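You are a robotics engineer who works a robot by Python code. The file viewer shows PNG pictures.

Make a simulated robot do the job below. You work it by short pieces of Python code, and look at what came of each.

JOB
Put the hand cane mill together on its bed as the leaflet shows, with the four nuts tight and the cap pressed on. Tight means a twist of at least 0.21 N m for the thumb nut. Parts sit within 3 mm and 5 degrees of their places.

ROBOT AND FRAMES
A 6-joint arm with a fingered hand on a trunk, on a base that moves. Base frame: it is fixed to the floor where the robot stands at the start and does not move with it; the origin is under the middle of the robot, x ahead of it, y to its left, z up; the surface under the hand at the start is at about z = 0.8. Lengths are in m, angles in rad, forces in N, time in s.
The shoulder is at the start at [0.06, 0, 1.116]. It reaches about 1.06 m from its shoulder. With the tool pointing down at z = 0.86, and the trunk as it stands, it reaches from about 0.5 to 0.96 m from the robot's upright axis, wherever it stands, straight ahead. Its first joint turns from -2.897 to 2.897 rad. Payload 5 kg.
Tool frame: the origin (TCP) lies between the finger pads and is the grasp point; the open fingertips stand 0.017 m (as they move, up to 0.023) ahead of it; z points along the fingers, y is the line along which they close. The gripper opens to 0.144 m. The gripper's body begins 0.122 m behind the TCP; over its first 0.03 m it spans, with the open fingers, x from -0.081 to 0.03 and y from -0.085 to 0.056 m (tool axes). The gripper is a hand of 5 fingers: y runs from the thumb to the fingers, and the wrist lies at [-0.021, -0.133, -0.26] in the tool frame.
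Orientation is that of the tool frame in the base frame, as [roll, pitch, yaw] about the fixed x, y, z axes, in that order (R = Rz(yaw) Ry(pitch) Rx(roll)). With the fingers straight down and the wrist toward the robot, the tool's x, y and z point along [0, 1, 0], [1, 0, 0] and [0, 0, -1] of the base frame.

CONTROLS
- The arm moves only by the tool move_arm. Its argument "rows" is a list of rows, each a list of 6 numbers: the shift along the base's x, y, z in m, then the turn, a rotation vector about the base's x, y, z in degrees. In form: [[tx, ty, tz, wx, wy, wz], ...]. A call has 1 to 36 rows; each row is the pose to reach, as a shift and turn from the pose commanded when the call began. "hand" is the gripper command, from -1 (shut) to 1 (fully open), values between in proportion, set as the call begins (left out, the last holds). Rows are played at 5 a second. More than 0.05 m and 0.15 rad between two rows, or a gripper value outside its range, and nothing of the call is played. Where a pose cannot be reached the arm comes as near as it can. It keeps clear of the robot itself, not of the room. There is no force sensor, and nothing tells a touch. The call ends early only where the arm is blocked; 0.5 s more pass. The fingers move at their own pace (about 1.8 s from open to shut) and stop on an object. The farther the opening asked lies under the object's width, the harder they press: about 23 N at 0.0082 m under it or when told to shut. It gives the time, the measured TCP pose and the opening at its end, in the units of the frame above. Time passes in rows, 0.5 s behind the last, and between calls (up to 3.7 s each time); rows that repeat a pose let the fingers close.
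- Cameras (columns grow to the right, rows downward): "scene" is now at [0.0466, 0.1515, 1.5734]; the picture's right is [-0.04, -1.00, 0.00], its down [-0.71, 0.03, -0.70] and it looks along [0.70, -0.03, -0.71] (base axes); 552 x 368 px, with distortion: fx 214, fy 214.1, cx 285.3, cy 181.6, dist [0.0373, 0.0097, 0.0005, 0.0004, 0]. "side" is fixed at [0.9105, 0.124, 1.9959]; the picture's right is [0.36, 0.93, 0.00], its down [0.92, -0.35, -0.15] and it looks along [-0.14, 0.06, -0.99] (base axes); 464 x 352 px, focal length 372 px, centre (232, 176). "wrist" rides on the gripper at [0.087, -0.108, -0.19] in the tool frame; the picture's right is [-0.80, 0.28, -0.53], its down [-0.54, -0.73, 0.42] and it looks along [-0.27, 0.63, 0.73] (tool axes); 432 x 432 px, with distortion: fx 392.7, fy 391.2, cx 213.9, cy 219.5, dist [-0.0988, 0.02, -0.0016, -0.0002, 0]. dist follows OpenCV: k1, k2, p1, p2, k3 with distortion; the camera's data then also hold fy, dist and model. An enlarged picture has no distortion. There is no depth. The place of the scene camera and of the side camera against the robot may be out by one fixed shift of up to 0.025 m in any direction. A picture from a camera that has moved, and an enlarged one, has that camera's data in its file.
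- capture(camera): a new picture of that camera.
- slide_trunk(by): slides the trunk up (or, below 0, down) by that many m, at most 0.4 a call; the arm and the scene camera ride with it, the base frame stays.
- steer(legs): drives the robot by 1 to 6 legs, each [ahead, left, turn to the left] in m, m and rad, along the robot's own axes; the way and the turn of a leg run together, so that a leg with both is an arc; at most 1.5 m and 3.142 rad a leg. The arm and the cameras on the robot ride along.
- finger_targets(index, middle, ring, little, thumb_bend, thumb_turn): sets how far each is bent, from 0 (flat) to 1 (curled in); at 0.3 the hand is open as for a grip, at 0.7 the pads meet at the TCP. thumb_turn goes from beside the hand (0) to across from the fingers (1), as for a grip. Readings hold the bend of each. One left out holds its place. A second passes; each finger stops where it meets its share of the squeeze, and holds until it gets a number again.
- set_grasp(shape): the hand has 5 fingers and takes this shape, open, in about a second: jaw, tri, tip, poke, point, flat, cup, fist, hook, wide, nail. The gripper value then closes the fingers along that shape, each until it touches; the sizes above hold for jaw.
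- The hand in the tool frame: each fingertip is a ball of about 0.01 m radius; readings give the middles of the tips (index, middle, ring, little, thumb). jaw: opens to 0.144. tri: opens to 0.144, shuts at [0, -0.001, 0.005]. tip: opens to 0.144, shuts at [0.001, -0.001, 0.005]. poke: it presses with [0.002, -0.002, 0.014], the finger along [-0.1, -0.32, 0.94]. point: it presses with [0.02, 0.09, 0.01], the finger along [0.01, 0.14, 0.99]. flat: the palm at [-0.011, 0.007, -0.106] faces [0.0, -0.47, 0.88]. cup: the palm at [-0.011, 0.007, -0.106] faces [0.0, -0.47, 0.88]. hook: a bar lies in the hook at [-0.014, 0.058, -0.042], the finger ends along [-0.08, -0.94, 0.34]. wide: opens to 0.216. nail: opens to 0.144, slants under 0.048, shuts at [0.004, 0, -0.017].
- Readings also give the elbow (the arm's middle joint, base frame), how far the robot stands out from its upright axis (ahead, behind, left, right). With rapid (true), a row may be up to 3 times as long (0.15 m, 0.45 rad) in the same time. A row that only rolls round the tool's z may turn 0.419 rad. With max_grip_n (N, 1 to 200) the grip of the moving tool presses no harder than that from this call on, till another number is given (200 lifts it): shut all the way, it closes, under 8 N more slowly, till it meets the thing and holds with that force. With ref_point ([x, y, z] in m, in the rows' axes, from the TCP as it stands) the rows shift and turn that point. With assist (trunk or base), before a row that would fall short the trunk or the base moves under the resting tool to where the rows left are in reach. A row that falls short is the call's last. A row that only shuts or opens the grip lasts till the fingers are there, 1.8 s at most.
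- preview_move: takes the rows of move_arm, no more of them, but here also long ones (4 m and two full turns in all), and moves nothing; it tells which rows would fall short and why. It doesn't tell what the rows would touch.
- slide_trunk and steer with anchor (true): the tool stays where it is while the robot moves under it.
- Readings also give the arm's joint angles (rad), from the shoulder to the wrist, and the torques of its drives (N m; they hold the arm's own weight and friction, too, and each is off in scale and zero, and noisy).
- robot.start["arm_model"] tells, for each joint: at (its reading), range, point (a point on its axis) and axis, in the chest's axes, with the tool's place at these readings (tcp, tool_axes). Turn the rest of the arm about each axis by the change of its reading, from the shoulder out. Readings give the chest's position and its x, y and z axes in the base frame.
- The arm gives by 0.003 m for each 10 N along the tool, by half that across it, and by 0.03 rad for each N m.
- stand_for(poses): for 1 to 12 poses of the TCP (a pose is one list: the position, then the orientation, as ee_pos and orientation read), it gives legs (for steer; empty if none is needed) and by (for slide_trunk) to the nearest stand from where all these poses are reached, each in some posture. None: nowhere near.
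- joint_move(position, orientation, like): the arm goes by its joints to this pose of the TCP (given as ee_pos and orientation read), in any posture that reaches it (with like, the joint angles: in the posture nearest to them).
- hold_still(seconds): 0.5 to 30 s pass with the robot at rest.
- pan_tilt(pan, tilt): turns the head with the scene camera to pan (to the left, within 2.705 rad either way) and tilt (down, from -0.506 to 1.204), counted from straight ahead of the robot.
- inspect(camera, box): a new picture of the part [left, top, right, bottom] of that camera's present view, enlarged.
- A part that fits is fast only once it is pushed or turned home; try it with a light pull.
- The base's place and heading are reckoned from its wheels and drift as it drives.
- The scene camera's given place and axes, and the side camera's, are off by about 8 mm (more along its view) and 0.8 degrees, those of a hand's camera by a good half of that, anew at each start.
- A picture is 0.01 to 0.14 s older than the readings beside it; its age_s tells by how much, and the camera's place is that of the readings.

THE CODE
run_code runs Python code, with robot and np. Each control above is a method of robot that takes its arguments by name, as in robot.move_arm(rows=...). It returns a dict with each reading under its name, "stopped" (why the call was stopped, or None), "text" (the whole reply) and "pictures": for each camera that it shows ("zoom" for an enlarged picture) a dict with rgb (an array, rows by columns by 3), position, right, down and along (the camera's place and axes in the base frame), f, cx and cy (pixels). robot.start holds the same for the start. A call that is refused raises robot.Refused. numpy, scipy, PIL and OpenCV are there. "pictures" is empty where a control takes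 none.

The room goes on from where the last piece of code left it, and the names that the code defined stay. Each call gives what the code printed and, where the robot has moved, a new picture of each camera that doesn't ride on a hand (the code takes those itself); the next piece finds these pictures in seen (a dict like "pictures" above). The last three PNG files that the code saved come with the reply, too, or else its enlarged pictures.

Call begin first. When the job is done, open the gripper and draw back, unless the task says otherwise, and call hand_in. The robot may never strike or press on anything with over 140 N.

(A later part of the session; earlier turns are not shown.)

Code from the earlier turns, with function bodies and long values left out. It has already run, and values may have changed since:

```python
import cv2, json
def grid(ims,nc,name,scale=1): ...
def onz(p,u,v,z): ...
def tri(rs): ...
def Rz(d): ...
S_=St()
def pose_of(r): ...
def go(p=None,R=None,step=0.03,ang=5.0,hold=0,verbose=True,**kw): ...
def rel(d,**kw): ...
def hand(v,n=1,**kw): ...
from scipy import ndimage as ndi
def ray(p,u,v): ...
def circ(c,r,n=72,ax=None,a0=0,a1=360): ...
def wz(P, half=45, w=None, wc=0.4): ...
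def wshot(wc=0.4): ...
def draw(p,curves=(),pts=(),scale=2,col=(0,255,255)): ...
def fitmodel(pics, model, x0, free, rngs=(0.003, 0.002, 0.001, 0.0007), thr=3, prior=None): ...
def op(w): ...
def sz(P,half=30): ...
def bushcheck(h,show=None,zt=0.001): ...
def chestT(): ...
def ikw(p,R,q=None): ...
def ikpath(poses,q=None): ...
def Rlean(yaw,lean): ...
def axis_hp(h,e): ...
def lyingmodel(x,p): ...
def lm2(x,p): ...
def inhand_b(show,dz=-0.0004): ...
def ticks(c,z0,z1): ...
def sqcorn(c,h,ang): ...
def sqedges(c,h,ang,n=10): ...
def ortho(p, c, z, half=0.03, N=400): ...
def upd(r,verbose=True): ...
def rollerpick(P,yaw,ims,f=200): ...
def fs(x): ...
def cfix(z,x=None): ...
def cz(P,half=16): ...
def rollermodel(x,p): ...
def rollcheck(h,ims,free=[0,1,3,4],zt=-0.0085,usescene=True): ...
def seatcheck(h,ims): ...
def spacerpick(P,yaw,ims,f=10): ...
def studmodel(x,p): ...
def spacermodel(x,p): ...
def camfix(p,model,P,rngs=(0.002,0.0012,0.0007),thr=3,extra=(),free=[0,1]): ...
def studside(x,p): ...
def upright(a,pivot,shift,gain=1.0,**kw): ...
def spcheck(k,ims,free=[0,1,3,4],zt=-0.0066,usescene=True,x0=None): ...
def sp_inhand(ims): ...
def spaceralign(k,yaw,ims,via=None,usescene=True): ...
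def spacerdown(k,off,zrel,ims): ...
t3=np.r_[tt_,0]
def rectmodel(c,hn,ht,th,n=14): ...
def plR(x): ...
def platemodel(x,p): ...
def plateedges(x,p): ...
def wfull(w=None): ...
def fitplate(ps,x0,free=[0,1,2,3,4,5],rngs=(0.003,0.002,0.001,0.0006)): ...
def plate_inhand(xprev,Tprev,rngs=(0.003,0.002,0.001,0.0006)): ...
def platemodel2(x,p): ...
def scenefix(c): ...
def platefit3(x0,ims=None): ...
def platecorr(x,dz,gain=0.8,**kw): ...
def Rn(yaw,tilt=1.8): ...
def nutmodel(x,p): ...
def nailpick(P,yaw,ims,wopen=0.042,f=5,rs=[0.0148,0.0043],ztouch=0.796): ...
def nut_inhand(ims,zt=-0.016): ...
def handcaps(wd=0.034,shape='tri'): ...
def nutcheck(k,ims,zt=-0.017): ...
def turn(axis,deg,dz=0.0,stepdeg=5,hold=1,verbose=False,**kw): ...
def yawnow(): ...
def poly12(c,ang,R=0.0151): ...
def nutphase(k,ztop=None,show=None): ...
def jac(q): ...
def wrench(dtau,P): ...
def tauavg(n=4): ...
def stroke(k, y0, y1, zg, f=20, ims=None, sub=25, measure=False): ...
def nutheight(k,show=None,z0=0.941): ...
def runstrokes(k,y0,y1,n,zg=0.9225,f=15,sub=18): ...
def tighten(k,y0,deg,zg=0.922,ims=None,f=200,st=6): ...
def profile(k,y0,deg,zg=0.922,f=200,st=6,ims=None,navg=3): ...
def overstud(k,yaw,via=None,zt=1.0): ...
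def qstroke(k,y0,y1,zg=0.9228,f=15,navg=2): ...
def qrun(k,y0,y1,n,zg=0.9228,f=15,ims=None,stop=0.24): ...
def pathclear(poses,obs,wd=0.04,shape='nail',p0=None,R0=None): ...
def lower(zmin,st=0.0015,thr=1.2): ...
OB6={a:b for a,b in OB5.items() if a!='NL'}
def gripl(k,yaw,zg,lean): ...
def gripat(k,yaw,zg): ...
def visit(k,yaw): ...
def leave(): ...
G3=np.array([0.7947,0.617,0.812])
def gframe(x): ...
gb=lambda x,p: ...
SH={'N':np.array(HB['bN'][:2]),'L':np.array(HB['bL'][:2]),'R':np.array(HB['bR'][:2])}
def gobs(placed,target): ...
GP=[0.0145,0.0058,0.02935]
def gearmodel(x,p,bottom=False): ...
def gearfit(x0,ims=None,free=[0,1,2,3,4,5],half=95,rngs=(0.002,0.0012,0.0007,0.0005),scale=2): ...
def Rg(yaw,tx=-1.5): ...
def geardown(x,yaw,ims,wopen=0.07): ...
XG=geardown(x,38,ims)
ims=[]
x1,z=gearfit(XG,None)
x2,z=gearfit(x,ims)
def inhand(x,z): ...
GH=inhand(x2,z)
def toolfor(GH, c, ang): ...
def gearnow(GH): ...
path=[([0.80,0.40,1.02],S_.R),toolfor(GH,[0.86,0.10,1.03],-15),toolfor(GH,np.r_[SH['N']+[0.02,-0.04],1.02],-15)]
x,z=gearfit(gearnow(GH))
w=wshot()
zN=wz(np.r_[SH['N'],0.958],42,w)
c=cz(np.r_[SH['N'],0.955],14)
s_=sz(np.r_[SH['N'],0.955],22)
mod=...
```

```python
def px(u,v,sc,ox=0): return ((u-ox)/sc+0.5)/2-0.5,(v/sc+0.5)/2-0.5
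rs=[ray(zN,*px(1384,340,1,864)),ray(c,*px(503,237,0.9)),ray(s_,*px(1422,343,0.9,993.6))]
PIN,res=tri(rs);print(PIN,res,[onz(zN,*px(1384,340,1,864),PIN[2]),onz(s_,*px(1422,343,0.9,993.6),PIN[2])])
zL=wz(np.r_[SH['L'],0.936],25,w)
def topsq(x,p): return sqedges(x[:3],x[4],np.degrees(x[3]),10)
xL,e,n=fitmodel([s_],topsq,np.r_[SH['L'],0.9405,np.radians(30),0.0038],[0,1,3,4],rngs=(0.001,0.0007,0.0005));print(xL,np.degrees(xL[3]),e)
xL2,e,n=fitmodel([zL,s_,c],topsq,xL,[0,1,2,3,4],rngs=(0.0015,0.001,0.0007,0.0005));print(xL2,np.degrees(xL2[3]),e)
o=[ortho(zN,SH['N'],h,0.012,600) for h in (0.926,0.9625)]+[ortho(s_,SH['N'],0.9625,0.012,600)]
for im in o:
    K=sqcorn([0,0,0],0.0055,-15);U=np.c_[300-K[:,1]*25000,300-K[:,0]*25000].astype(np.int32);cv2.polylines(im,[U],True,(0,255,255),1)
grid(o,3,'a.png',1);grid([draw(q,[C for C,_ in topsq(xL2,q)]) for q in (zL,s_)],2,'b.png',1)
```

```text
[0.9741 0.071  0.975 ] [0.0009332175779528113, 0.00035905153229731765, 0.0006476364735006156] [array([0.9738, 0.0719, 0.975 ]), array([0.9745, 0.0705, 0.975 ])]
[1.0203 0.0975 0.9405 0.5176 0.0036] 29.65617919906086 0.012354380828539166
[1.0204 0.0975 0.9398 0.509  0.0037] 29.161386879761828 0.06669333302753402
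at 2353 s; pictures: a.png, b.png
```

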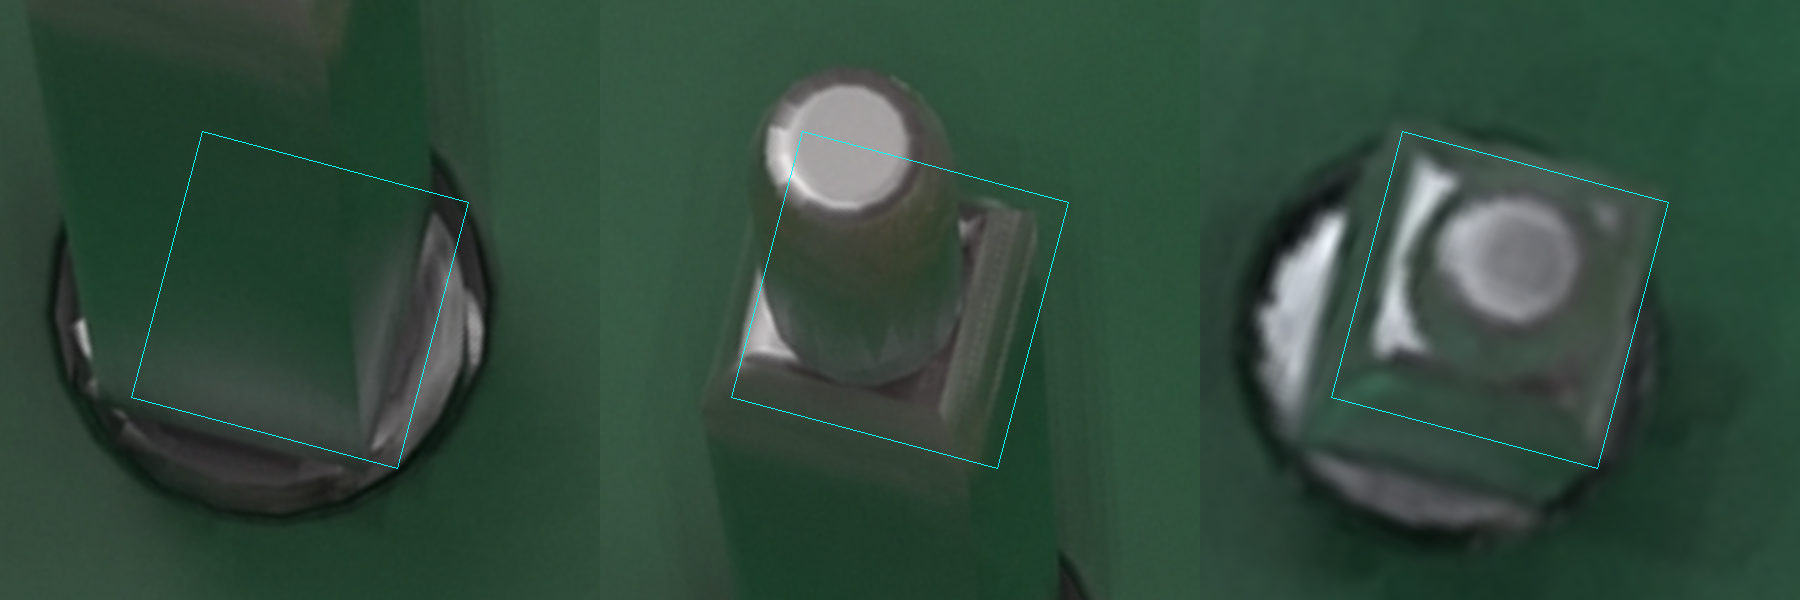

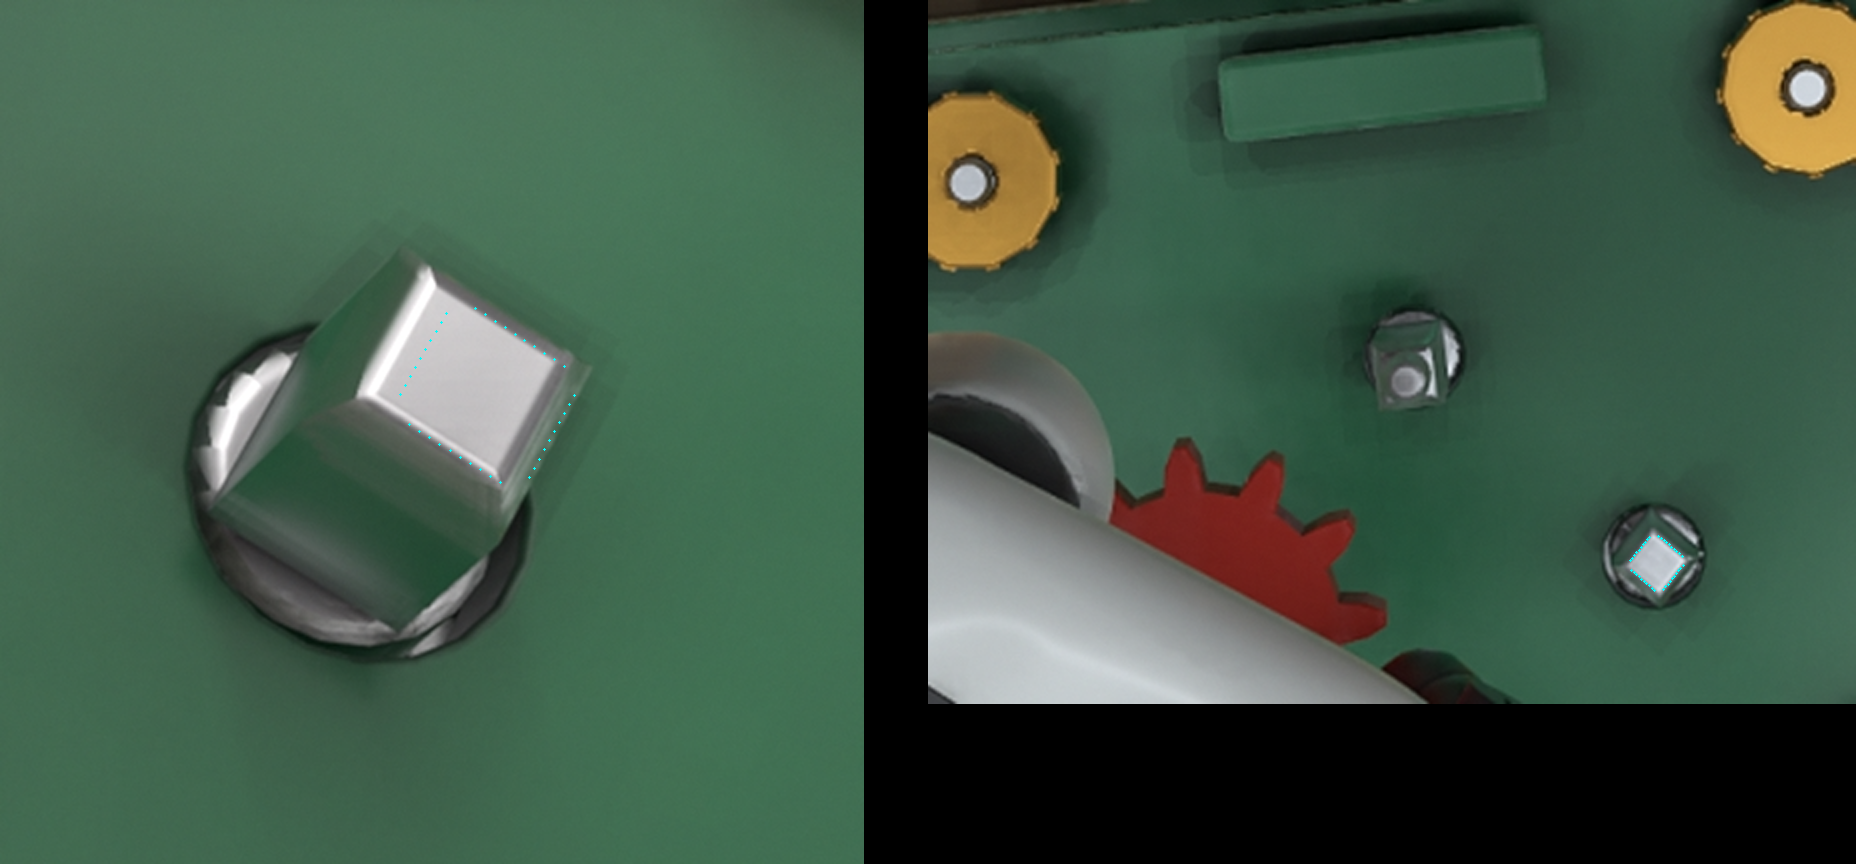

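```python
SH['N']=np.array([0.9741,0.0708]);SH['L']=np.array([1.0203,0.0975])
OB6['pin']=(*SH['N'],0.9755,0.0045);OB6['sN']=(*SH['N'],0.9635,0.008)
GH=inhand(x,z)
go(*toolfor(GH,np.r_[SH['N'],1.01],-15),step=0.012,verbose=False)
go(*toolfor(GH,np.r_[SH['N'],0.993],-15),step=0.005,hold=1)
x,z=gearfit(gearnow(GH));GH=inhand(x,z)
go(*toolfor(GH,np.r_[SH['N'],0.981],-15),step=0.003,hold=1)
ims=[];x,z=gearfit(gearnow(GH),ims);c=cz(np.r_[SH['N'],0.97],12)
ims.append(draw(c,[C for C,_ in gearmodel(x,c,True)]+[circ(PIN,0.003,12)]));grid(ims,2,'a.png',0.9)
```

```text
t=2356.5 pos [0.9769 0.0713 0.9978] err mm [1.  0.  0.8] deg [ 0.11  0.12 -0.14] w 0.0493 stop None
gear [0.9748 0.0707 0.9931] tilt [ 0.1 -0. ] ang -15.1 res 0.064 200 in tool [ 0.5 -1.9  4. ]
t=2357.6 pos [0.9763 0.0693 0.9862] err mm [ 0.5 -2.   1.1] deg [ 0.05  0.11 -0.13] w 0.0493 stop None
gear [0.9742 0.0698 0.9818] tilt [ 0.4 -0.3] ang -15.1 res 0.053 204 in tool [ 0.6 -2.1  3.7]
at 2358 s; pictures: scene, side, a.png
```

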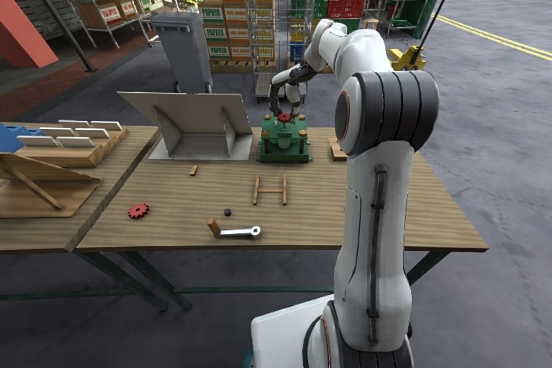

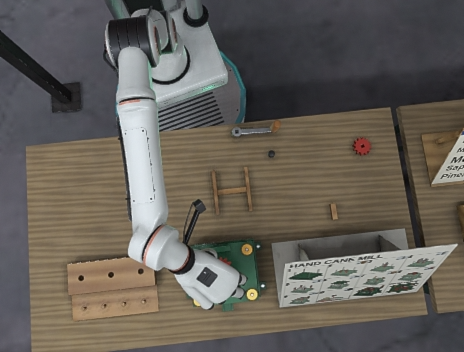

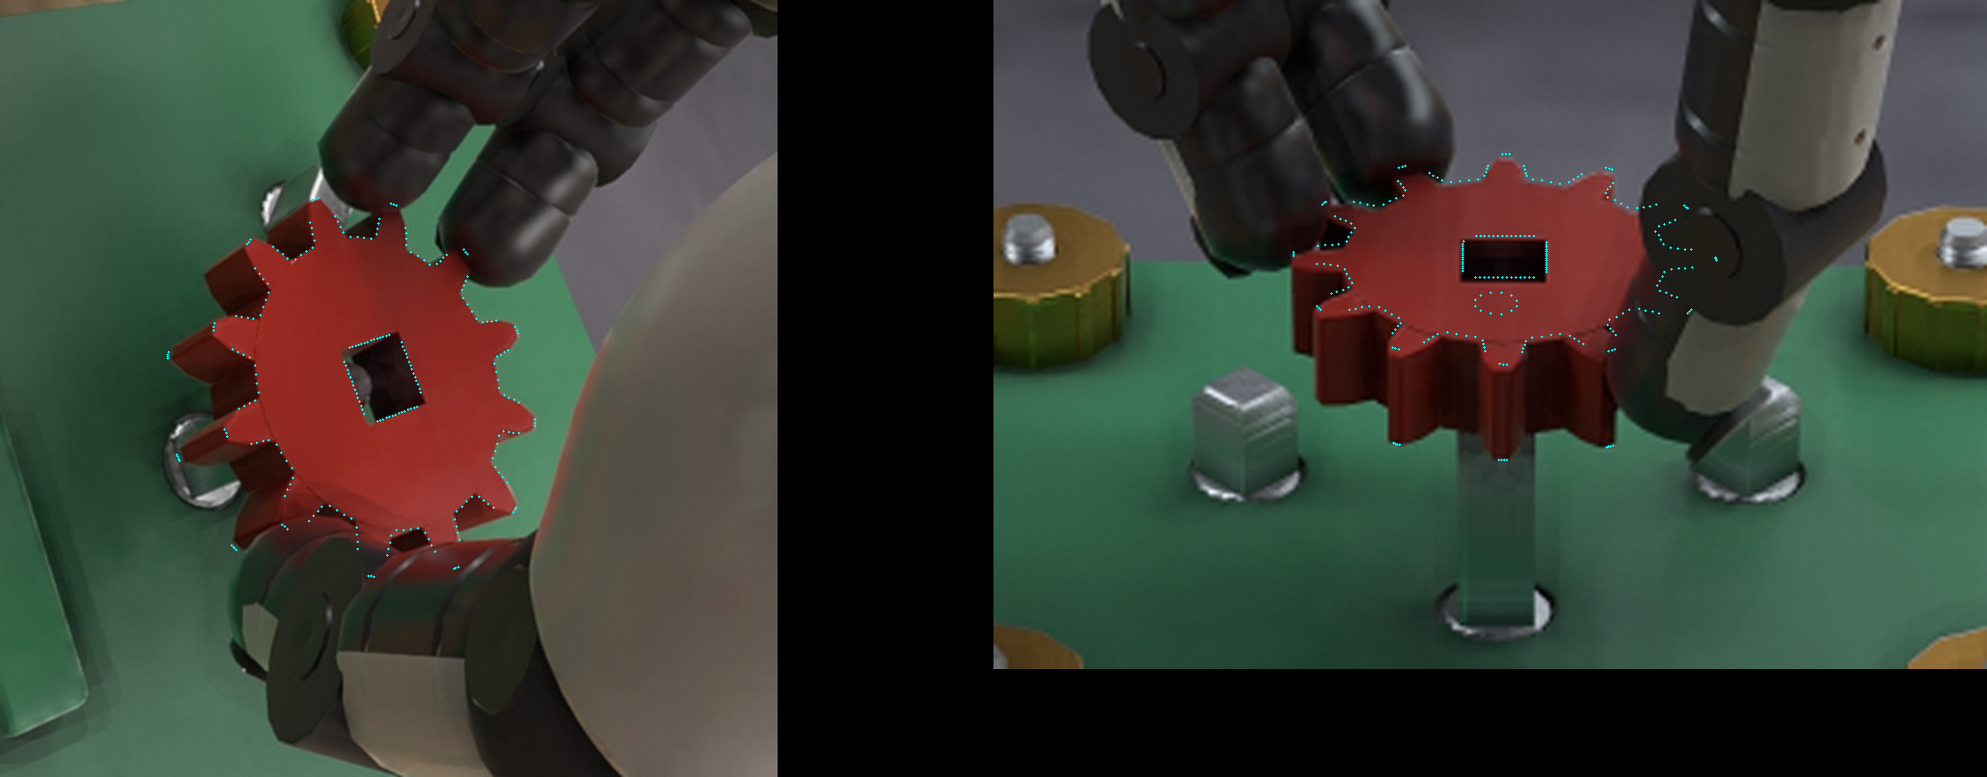

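```python
rel(t3*0.0008,verbose=False)
lower(0.9565,0.002,1.0)
ims=[];x,z=gearfit(gearnow(GH),ims);c=cz(np.r_[SH['N'],0.955],12)
ims.append(draw(c,[C for C,_ in gearmodel(x,c,True)]+[circ(PIN,0.003,12)]));grid(ims,2,'a.png',0.9)
```

```text
[(0.9831, 0.9826, -0.3, -0.3), (0.9811, 0.9811, 0.2, -0.1), (0.9791, 0.98, 0.3, -0.2), (0.9771, 0.9786, -0.1, -0.1), (0.9751, 0.9761, 0.2, -0.1), (0.9731, 0.9738, -0.2, -0.1), (0.9711, 0.9719, 1.4, -0.5), (0.9691, 0.9681, -0.3, -0.2), (0.9671, 0.9691, 1.0, -0.3), (0.9651, 0.9658, 0.1, 0.0), (0.9631, 0.9626, -0.0, -0.4), (0.9611, 0.9612, 0.0, -0.2), (0.9591, 0.9584, 0.7, -0.3), (0.9571, 0.9569, -0.1, -0.2)]
gear [0.9733 0.0707 0.9529] tilt [ 0.9 -0.6] ang -15.1 res 0.085 162 in tool [ 0.3 -2.9  4.2]
at 2367 s; pictures: scene, side, a.png
```

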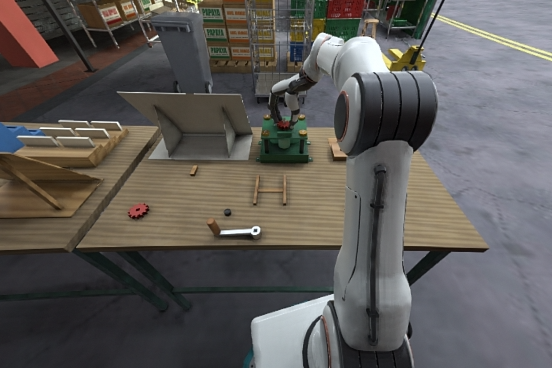

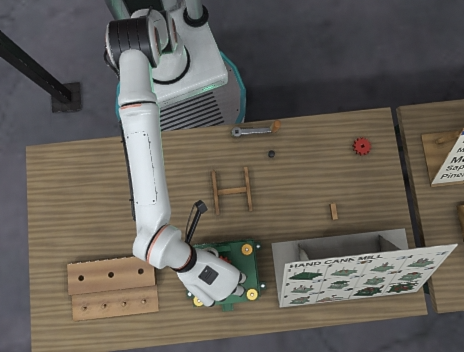

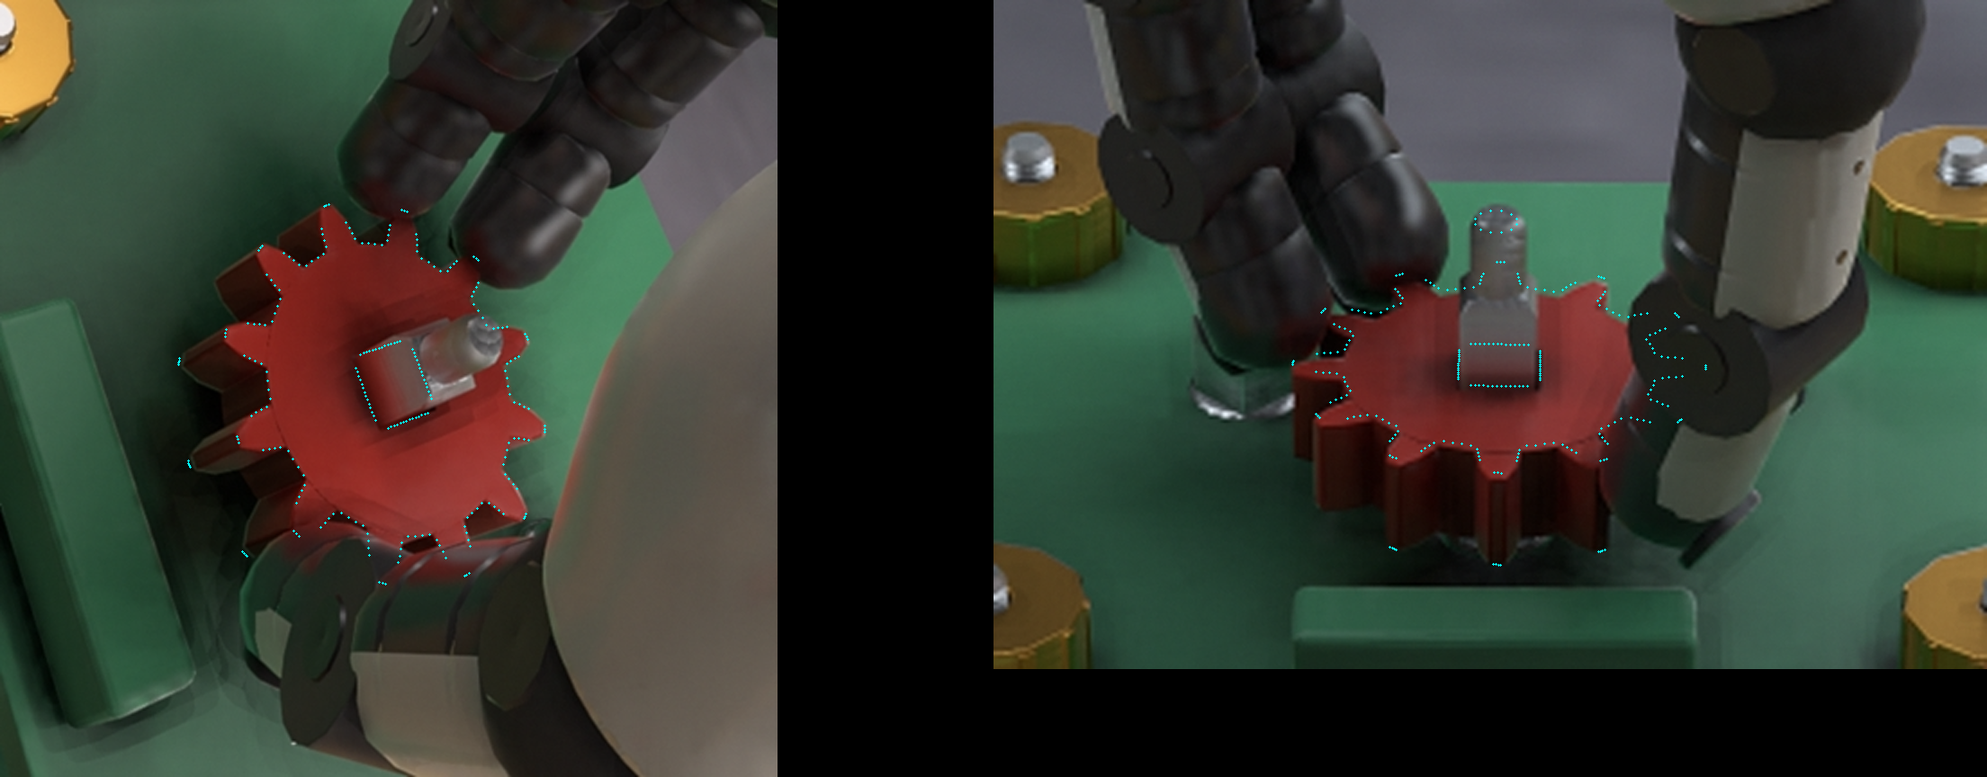

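```python
hand(op(0.058),n=3);rel([0,0,0.012],step=0.004,hold=1,verbose=False);hand(op(0.07),n=1,verbose=False)
ims=[];x,z=gearfit(np.r_[SH['N'],0.9405,0,0,np.radians(-15),GP],ims);c=cz(np.r_[SH['N'],0.945],12)
ims.append(draw(c,[C for C,_ in gearmodel(x,c,True)]+[circ(PIN,0.003,12)]));grid(ims,2,'a.png',0.9);XN=x
```

```text
t=2368.4 pos [0.9755 0.0709 0.9574] err mm [-0.5 -1.2  0.3] deg [ 0.08  0.06 -0.18] w 0.0577 stop None
gear [0.9724 0.0716 0.9421] tilt [-0.1  0.1] ang -14.8 res 0.089 192 in tool [ 2.1 -4.5 27.1]
at 2371 s; pictures: scene, side, a.png
```

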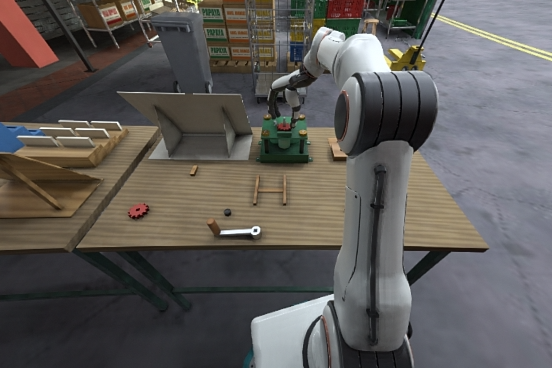

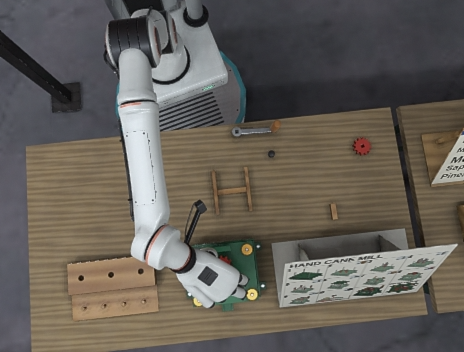

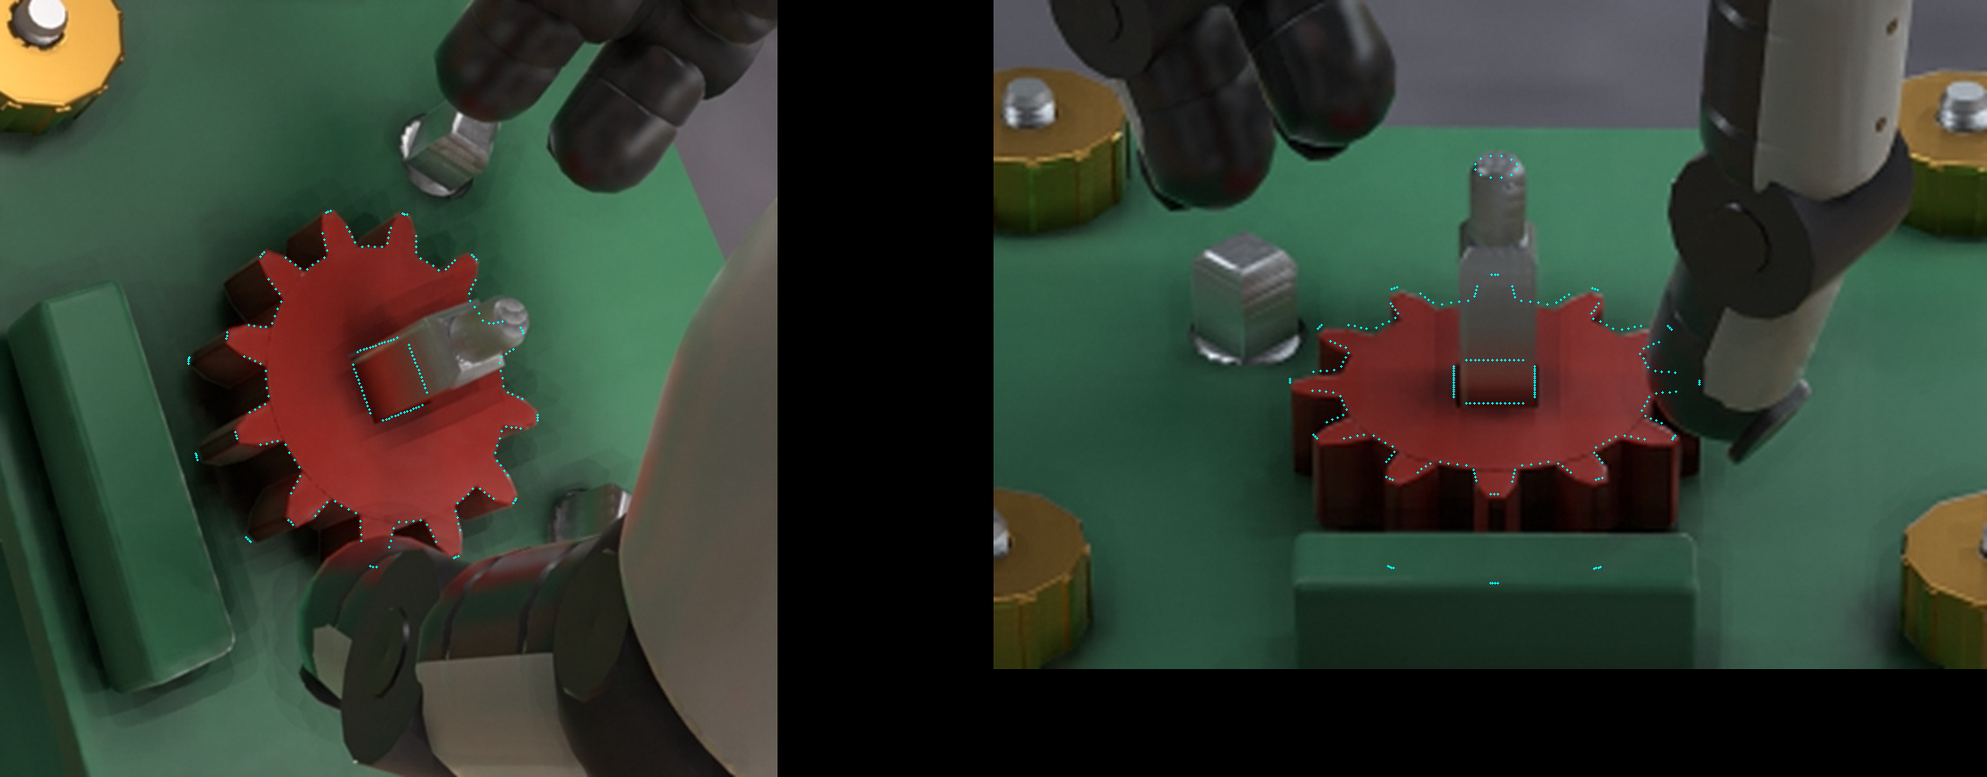

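```python
xx,e,n=fitmodel([z,c],gearmodel,x,[0,1,2,3,4,5],rngs=(0.001,0.0007,0.0005));print(np.round(xx[:3],4),np.degrees(xx[3:6]),e)
go(np.r_[S_.p[:2],1.02],step=0.01,verbose=False)
go([0.85,0.12,1.03],Rg(30),verbose=False);go([0.80,0.45,1.0],Rg(35),verbose=False)
go(np.r_[G3[:2],0.89],hold=1)
def gearfind(P,ims=None):
    z=wz(P,80);im=np.asarray(z['rgb']).astype(float);m=(im[...,0]>1.8*im[...,1])&(im[...,0]>0.75*np.percentile(im[...,0][im[...,0]>1.8*im[...,1]],80))
    lab,nl=ndi.label(m);m=lab==(np.argmax(ndi.sum(m,lab,range(1,nl+1)))+1);mf=ndi.binary_fill_holes(m);hole=mf&~m
    lab,nl=ndi.label(hole);hole=lab==(np.argmax(ndi.sum(hole,lab,range(1,nl+1)))+1)
    v,u=np.nonzero(hole);Q=np.array([onz(z,a,b,0.8137)[:2] for a,b in zip(u[::3],v[::3])])
    (cx,cy),(w_,h_),ang=cv2.minAreaRect((Q*1e3).astype(np.float32));print('hole',cx,cy,w_,h_,ang)
    x,z=gearfit(np.r_[cx/1e3,cy/1e3,0.8137,0,0,np.radians((ang+45)%90-45),GP],ims,[0,1,5],half=80);return x
ims=[];XG=gearfind(G3,ims);grid(ims+[wshot()],2,'a.png',1)
```

```text
[0.973  0.0713 0.941 ] [ -0.0655   0.3623 -14.9141] 0.09275554994283458
t=2379.1 pos [0.7946 0.6163 0.8899] err mm [-0.1 -0.7 -0.1] deg [ 0.12  0.13 -0.1 ] w 0.0701 stop None
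hole 791.7066040039062 616.48193359375 11.747133255004883 11.851110458374023 0.734913170337677
gear [0.7918 0.6165 0.8137] tilt [0. 0.] ang 1.4 res 0.068 225 in tool [ 1.2 -4.2 76.1]
at 2379 s; pictures: scene, side, a.png
```

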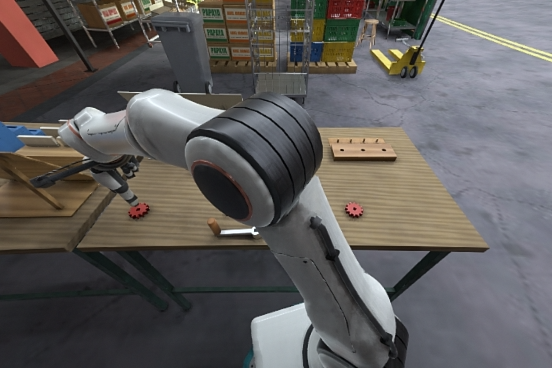

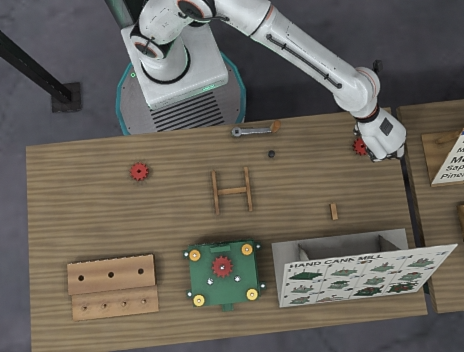

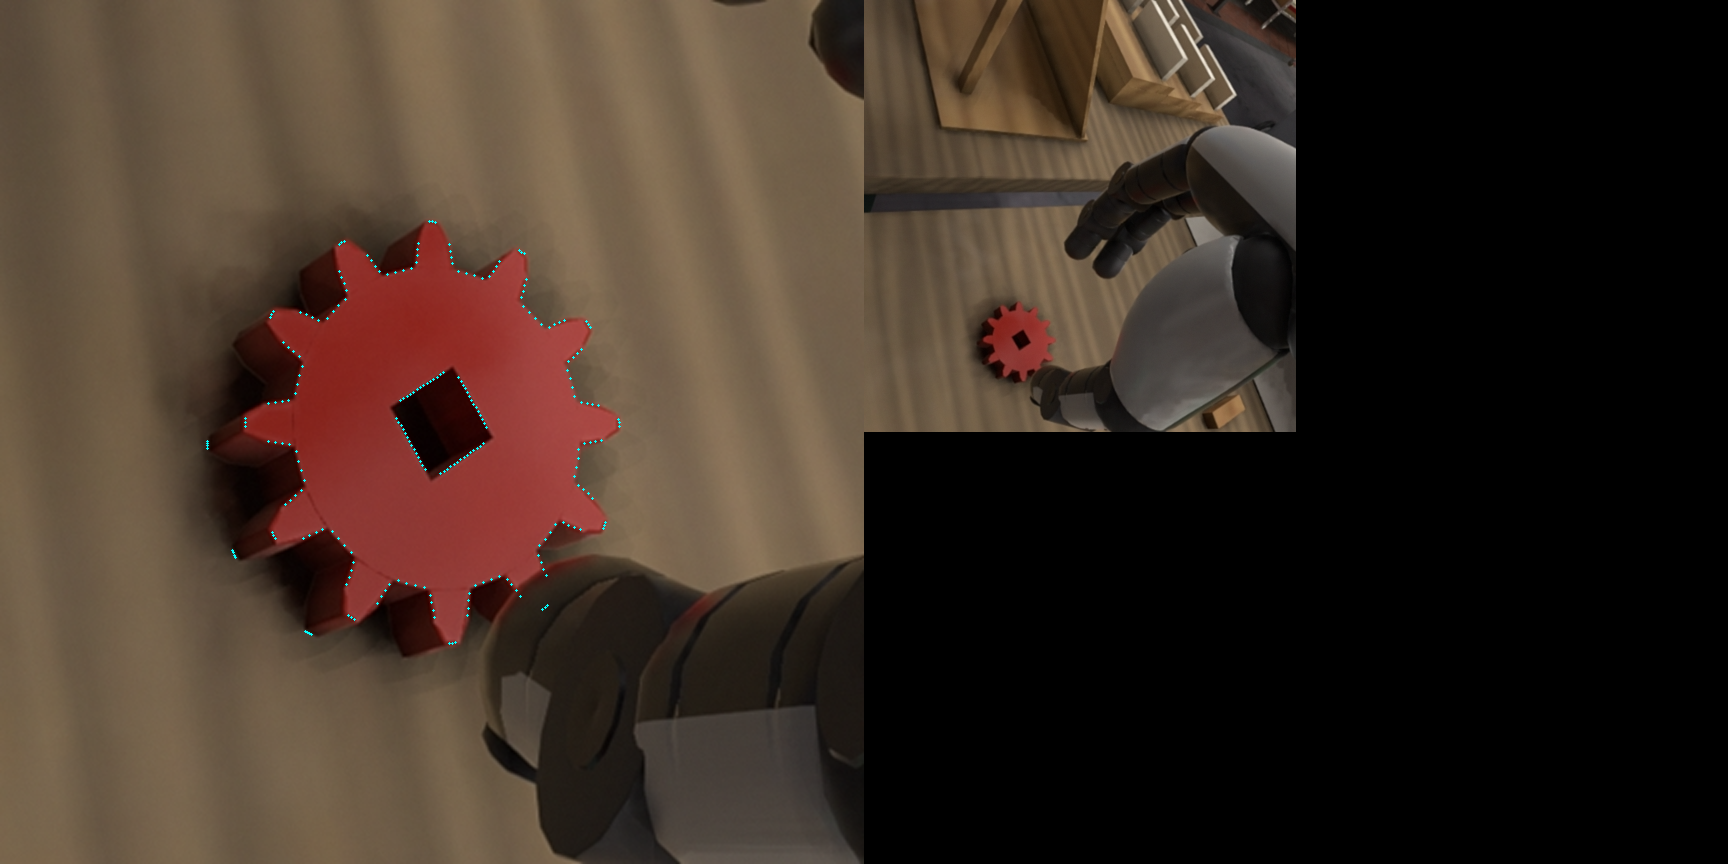

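```python
def gearpick(XG,yaw,ims):
    XG=geardown(XG,yaw,ims)
    rel([0,0,0.0006],verbose=False)
    hand(-1,n=3,max_grip_n=7)
    x1,z=gearfit(XG,None)
    rel([0,0,0.02],step=0.004,hold=1)
    x=x1.copy();x[2]+=0.0195;x2,z=gearfit(x,ims);print(S_.r['fingertips'])
    return inhand(x2,z)
ims=[];GH=gearpick(XG,16.4,ims);grid(ims,2,'a.png',1)
```

```text
gear [0.7918 0.6173 0.8137] tilt [0. 0.] ang 1.3 res 0.070 227 in tool [ 1.7 -1.6 26.7]
t=2382.6 pos [0.7937 0.6166 0.8224] err mm [ 1.  -1.   0.4] deg [-0.06  0.02  0.11] w 0.0701 stop None
gear [0.7911 0.6176 0.8137] tilt [0. 0.] ang 1.3 res 0.061 230 in tool [ 1.  -2.2  8.5]
[(0.821, 0.8219, 0.3, 0.3), (0.82, 0.8207, 0.5, -0.2), (0.819, 0.8202, 0.7, -0.3), (0.818, 0.8183, 0.4, -0.1), (0.817, 0.8179, 2.6, 0.8)]
t=2388.8 pos [0.7926 0.6168 0.8178] err mm [-0.1 -0.8  0.2] deg [-0.04  0.14  0.11] w 0.0501 stop None
gear [0.7905 0.6173 0.8142] tilt [ 0.  -0.1] ang 1.6 res 0.040 208 in tool [ 1.1 -2.5  3.4]
t=2390.3 pos [0.7935 0.6173 0.8377] err mm [ 0.8 -0.3  0.1] deg [-0.19  0.04  0.23] w 0.0501 stop None
gear [0.7901 0.6178 0.834 ] tilt [ 0.4 -0.2] ang 1.5 res 0.044 207 in tool [ 1.2 -2.4  3.6]
[[0.0128, 0.0341, 0.0051], [-0.0123, 0.0331, 0.0044], [-0.0362, -0.0072, -0.0932], [-0.0521, -0.0085, -0.0999], [-0.0002, -0.0378, 0.0033]]
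at 2390 s; pictures: scene, side, a.png
```

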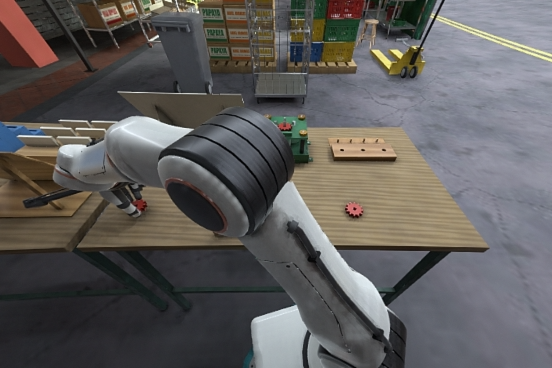

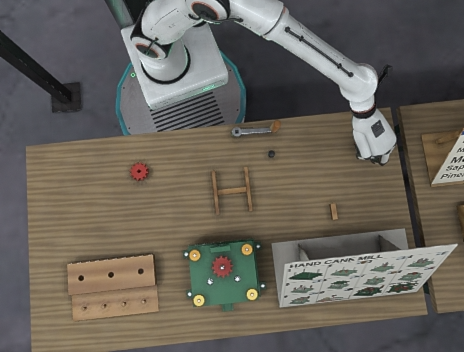

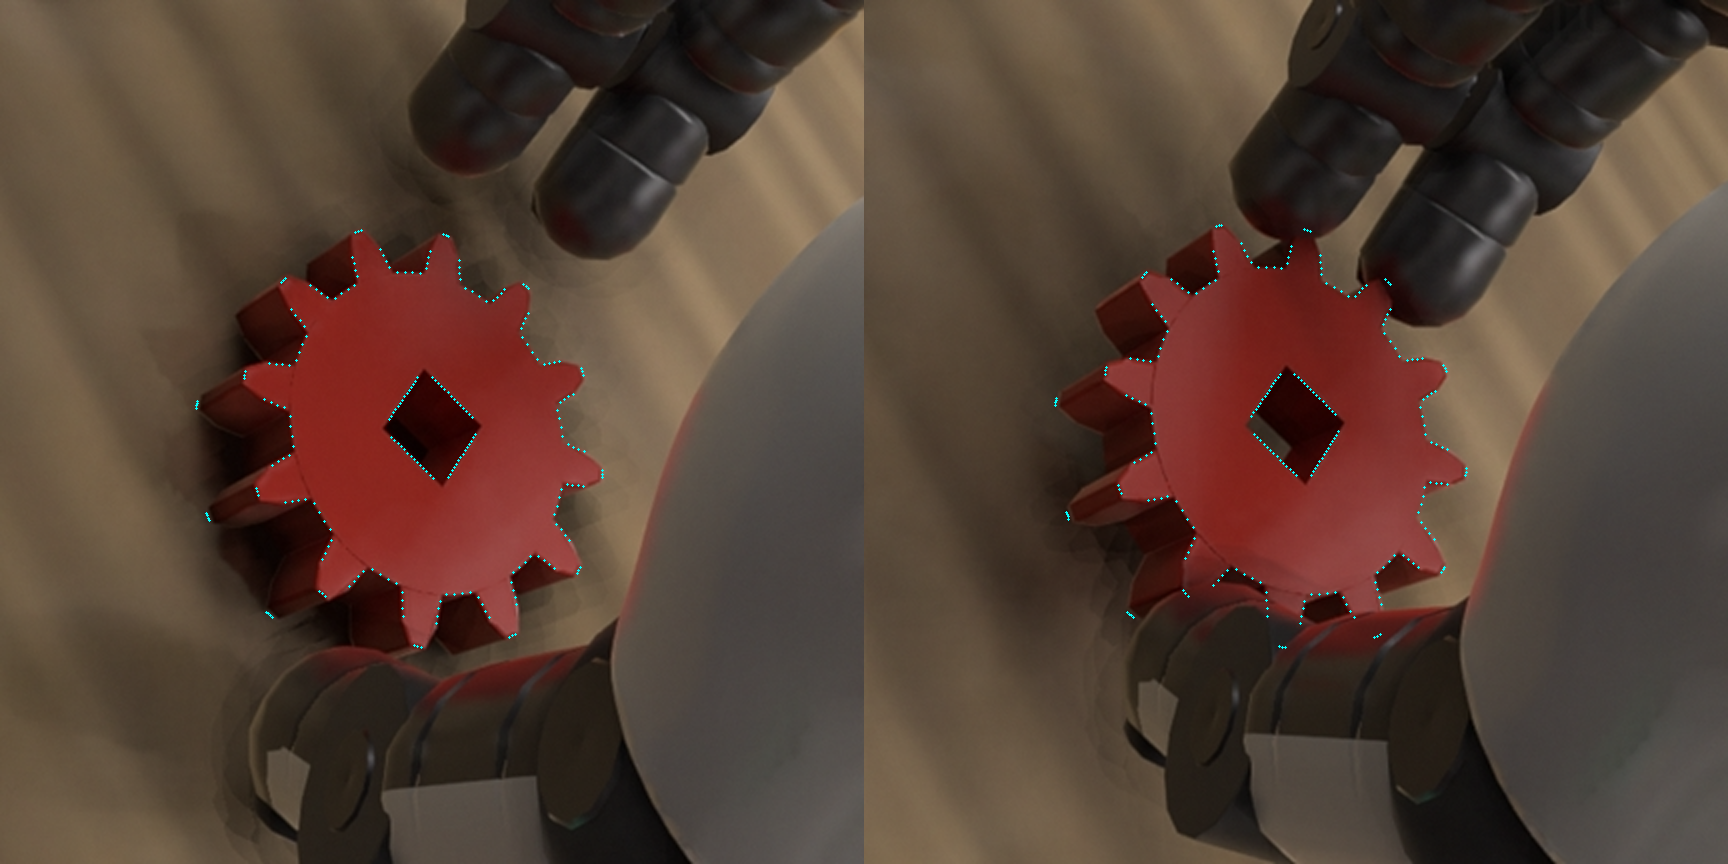

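```python
go(np.r_[S_.p[:2],0.90],step=0.012,verbose=False)
ob=gobs('N','L')
path=[([0.78,0.45,1.02],S_.R),toolfor(GH,[0.84,0.10,1.03],-60.3),toolfor(GH,np.r_[SH['L'],1.01],-60.3),toolfor(GH,np.r_[SH['L'],0.975],-60.3),toolfor(GH,np.r_[SH['L'],0.941],-60.3)]
ikpath(path);pathclear(path,ob,0.062,'tri')
for p,R_ in path[:3]: go(p,R_,step=0.02,verbose=False)
go(*path[3],step=0.008,hold=1)
ims=[];x,z=gearfit(gearnow(GH),ims);GH=inhand(x,z)
def shaftsq(g,ang,ztop=0.940): return [C for C,_ in sqedges(np.r_[SH[g],ztop],0.0037,ang,6)]+[C for C,_ in sqedges(np.r_[SH[g],0.9265],0.0055,ang,6)]
ims=[draw(z,[C for C,_ in gearmodel(x,z,True)]+shaftsq('L',29.5)),cz(np.r_[SH['L'],0.955],12)];grid(ims,2,'a.png',1)
```

```text
[0.78 0.45 1.02] q [-0.61  0.03  0.    1.71 -0.53  0.9   0.23] err 0.0000 min|q6| 0.81
[0.8408 0.0975 1.0337] q [-0.13  0.02  0.    1.7  -0.96  1.25  0.77] err 0.0000 min|q6| 0.92
[1.0211 0.095  1.0137] q [-0.09  0.58  0.    1.   -0.95  1.37  0.61] err 0.0000 min|q6| 1.25
[1.0211 0.095  0.9787] q [-0.09  0.57  0.    1.09 -0.94  1.28  0.69] err 0.0000 min|q6| 1.28
[1.0211 0.095  0.9447] q [-0.09  0.58  0.    1.17 -0.93  1.2   0.77] err 0.0000 min|q6| 1.20
[0.78 0.45 1.02] clear 193.7 mm lf15 [-0.015  0.074 -0.04 ]
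[0.841 0.098 1.034] clear 84.0 mm tab0 [0.012 0.041 0.005]
[1.021 0.095 1.014] clear 31.6 mm pin [-0.012  0.041  0.005]
[1.021 0.095 0.979] clear 31.1 mm NL [ 0.    -0.042  0.004]
[1.021 0.095 0.945] clear 10.6 mm pin [-0.038  0.    -0.049]
t=2403.6 pos [1.0214 0.0931 0.9795] err mm [ 0.3 -1.9  0.8] deg [-0.2   0.03  0.21] w 0.05 stop None
gear [1.0207 0.0969 0.9755] tilt [1.1 1.7] ang -59.7 res 0.054 207 in tool [ 1.3 -2.8  3.5]
at 2404 s; pictures: scene, side, a.png
```

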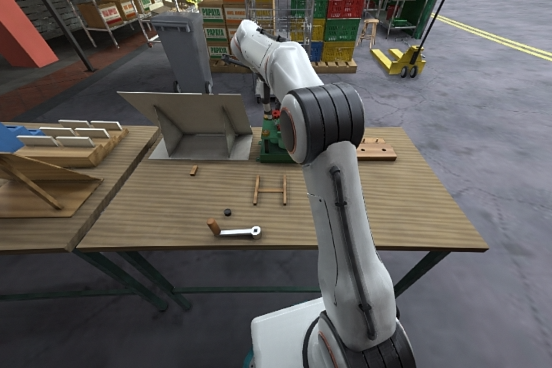

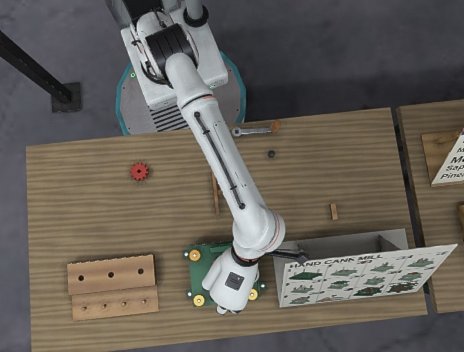

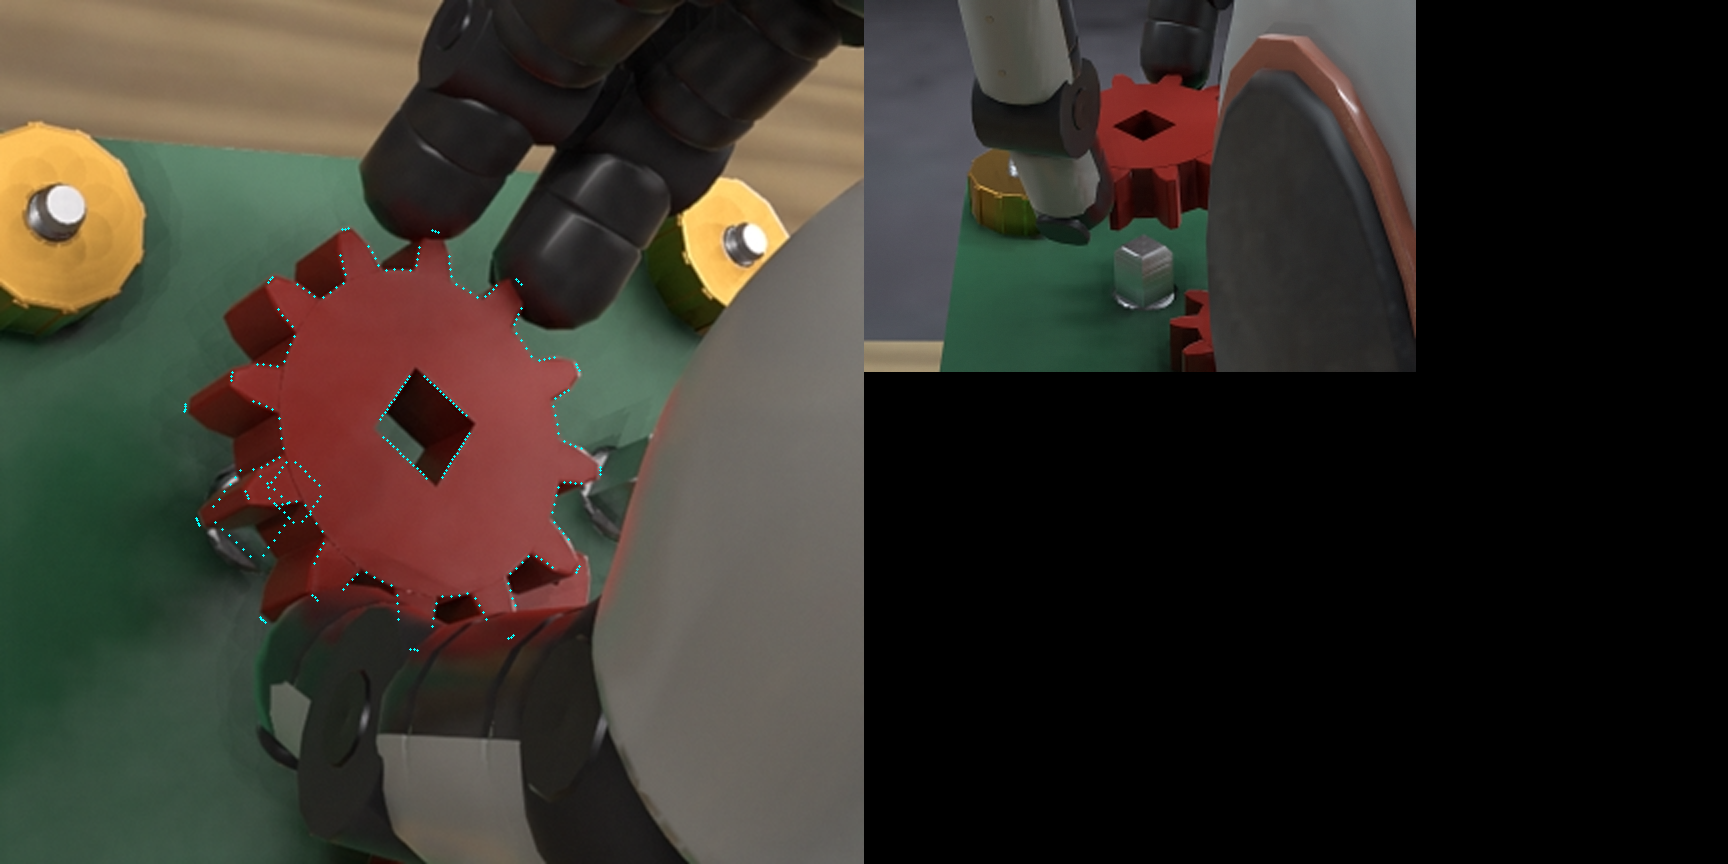

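```python
go(*toolfor(GH,np.r_[SH['L'],0.9575],-60.3),step=0.005,ang=1,hold=1)
x,z=gearfit(gearnow(GH));GH=inhand(x,z)
p,R_=toolfor(GH,np.r_[SH['L'],0.9565],-60.3);p[:2]+=0.5*(SH['L']-x[:2]);go(p,R_,hold=1)
lower(0.9435,0.0015,1.0)
ims=[];x,z=gearfit(gearnow(GH),ims);ims.append(cz(np.r_[SH['L'],0.945],12));grid(ims,2,'a.png',1)
```

```text
t=2404.7 pos [1.0221 0.0932 0.9603] err mm [ 0.9 -1.4 -0.8] deg [-0.12  0.13 -0.09] w 0.05 stop None
gear [1.0208 0.097  0.9572] tilt [0.  0.2] ang -60.4 res 0.047 213 in tool [ 1.4 -2.8  3.4]
t=2405.4 pos [1.0217 0.0932 0.9597] err mm [ 0.8 -1.5 -0.3] deg [-0.17  0.06 -0.23] w 0.05 stop None
[(0.9585, 0.9582, -0.1, 0.1), (0.957, 0.9572, 1.1, 0.6), (0.9555, 0.9562, 1.2, 0.8), (0.954, 0.9535, -0.7, 0.2), (0.9525, 0.952, -0.7, 0.1), (0.951, 0.9524, 0.2, 0.2), (0.9495, 0.9489, -0.3, -0.6), (0.948, 0.9478, 0.1, -0.2), (0.9465, 0.9463, -0.5, -0.1), (0.945, 0.946, 1.6, 0.2)]
gear [1.0203 0.0974 0.9417] tilt [ 0.4 -0.2] ang -60.4 res 0.051 213 in tool [ 1.6 -3.   3.8]
at 2412 s; pictures: scene, side, a.png
```

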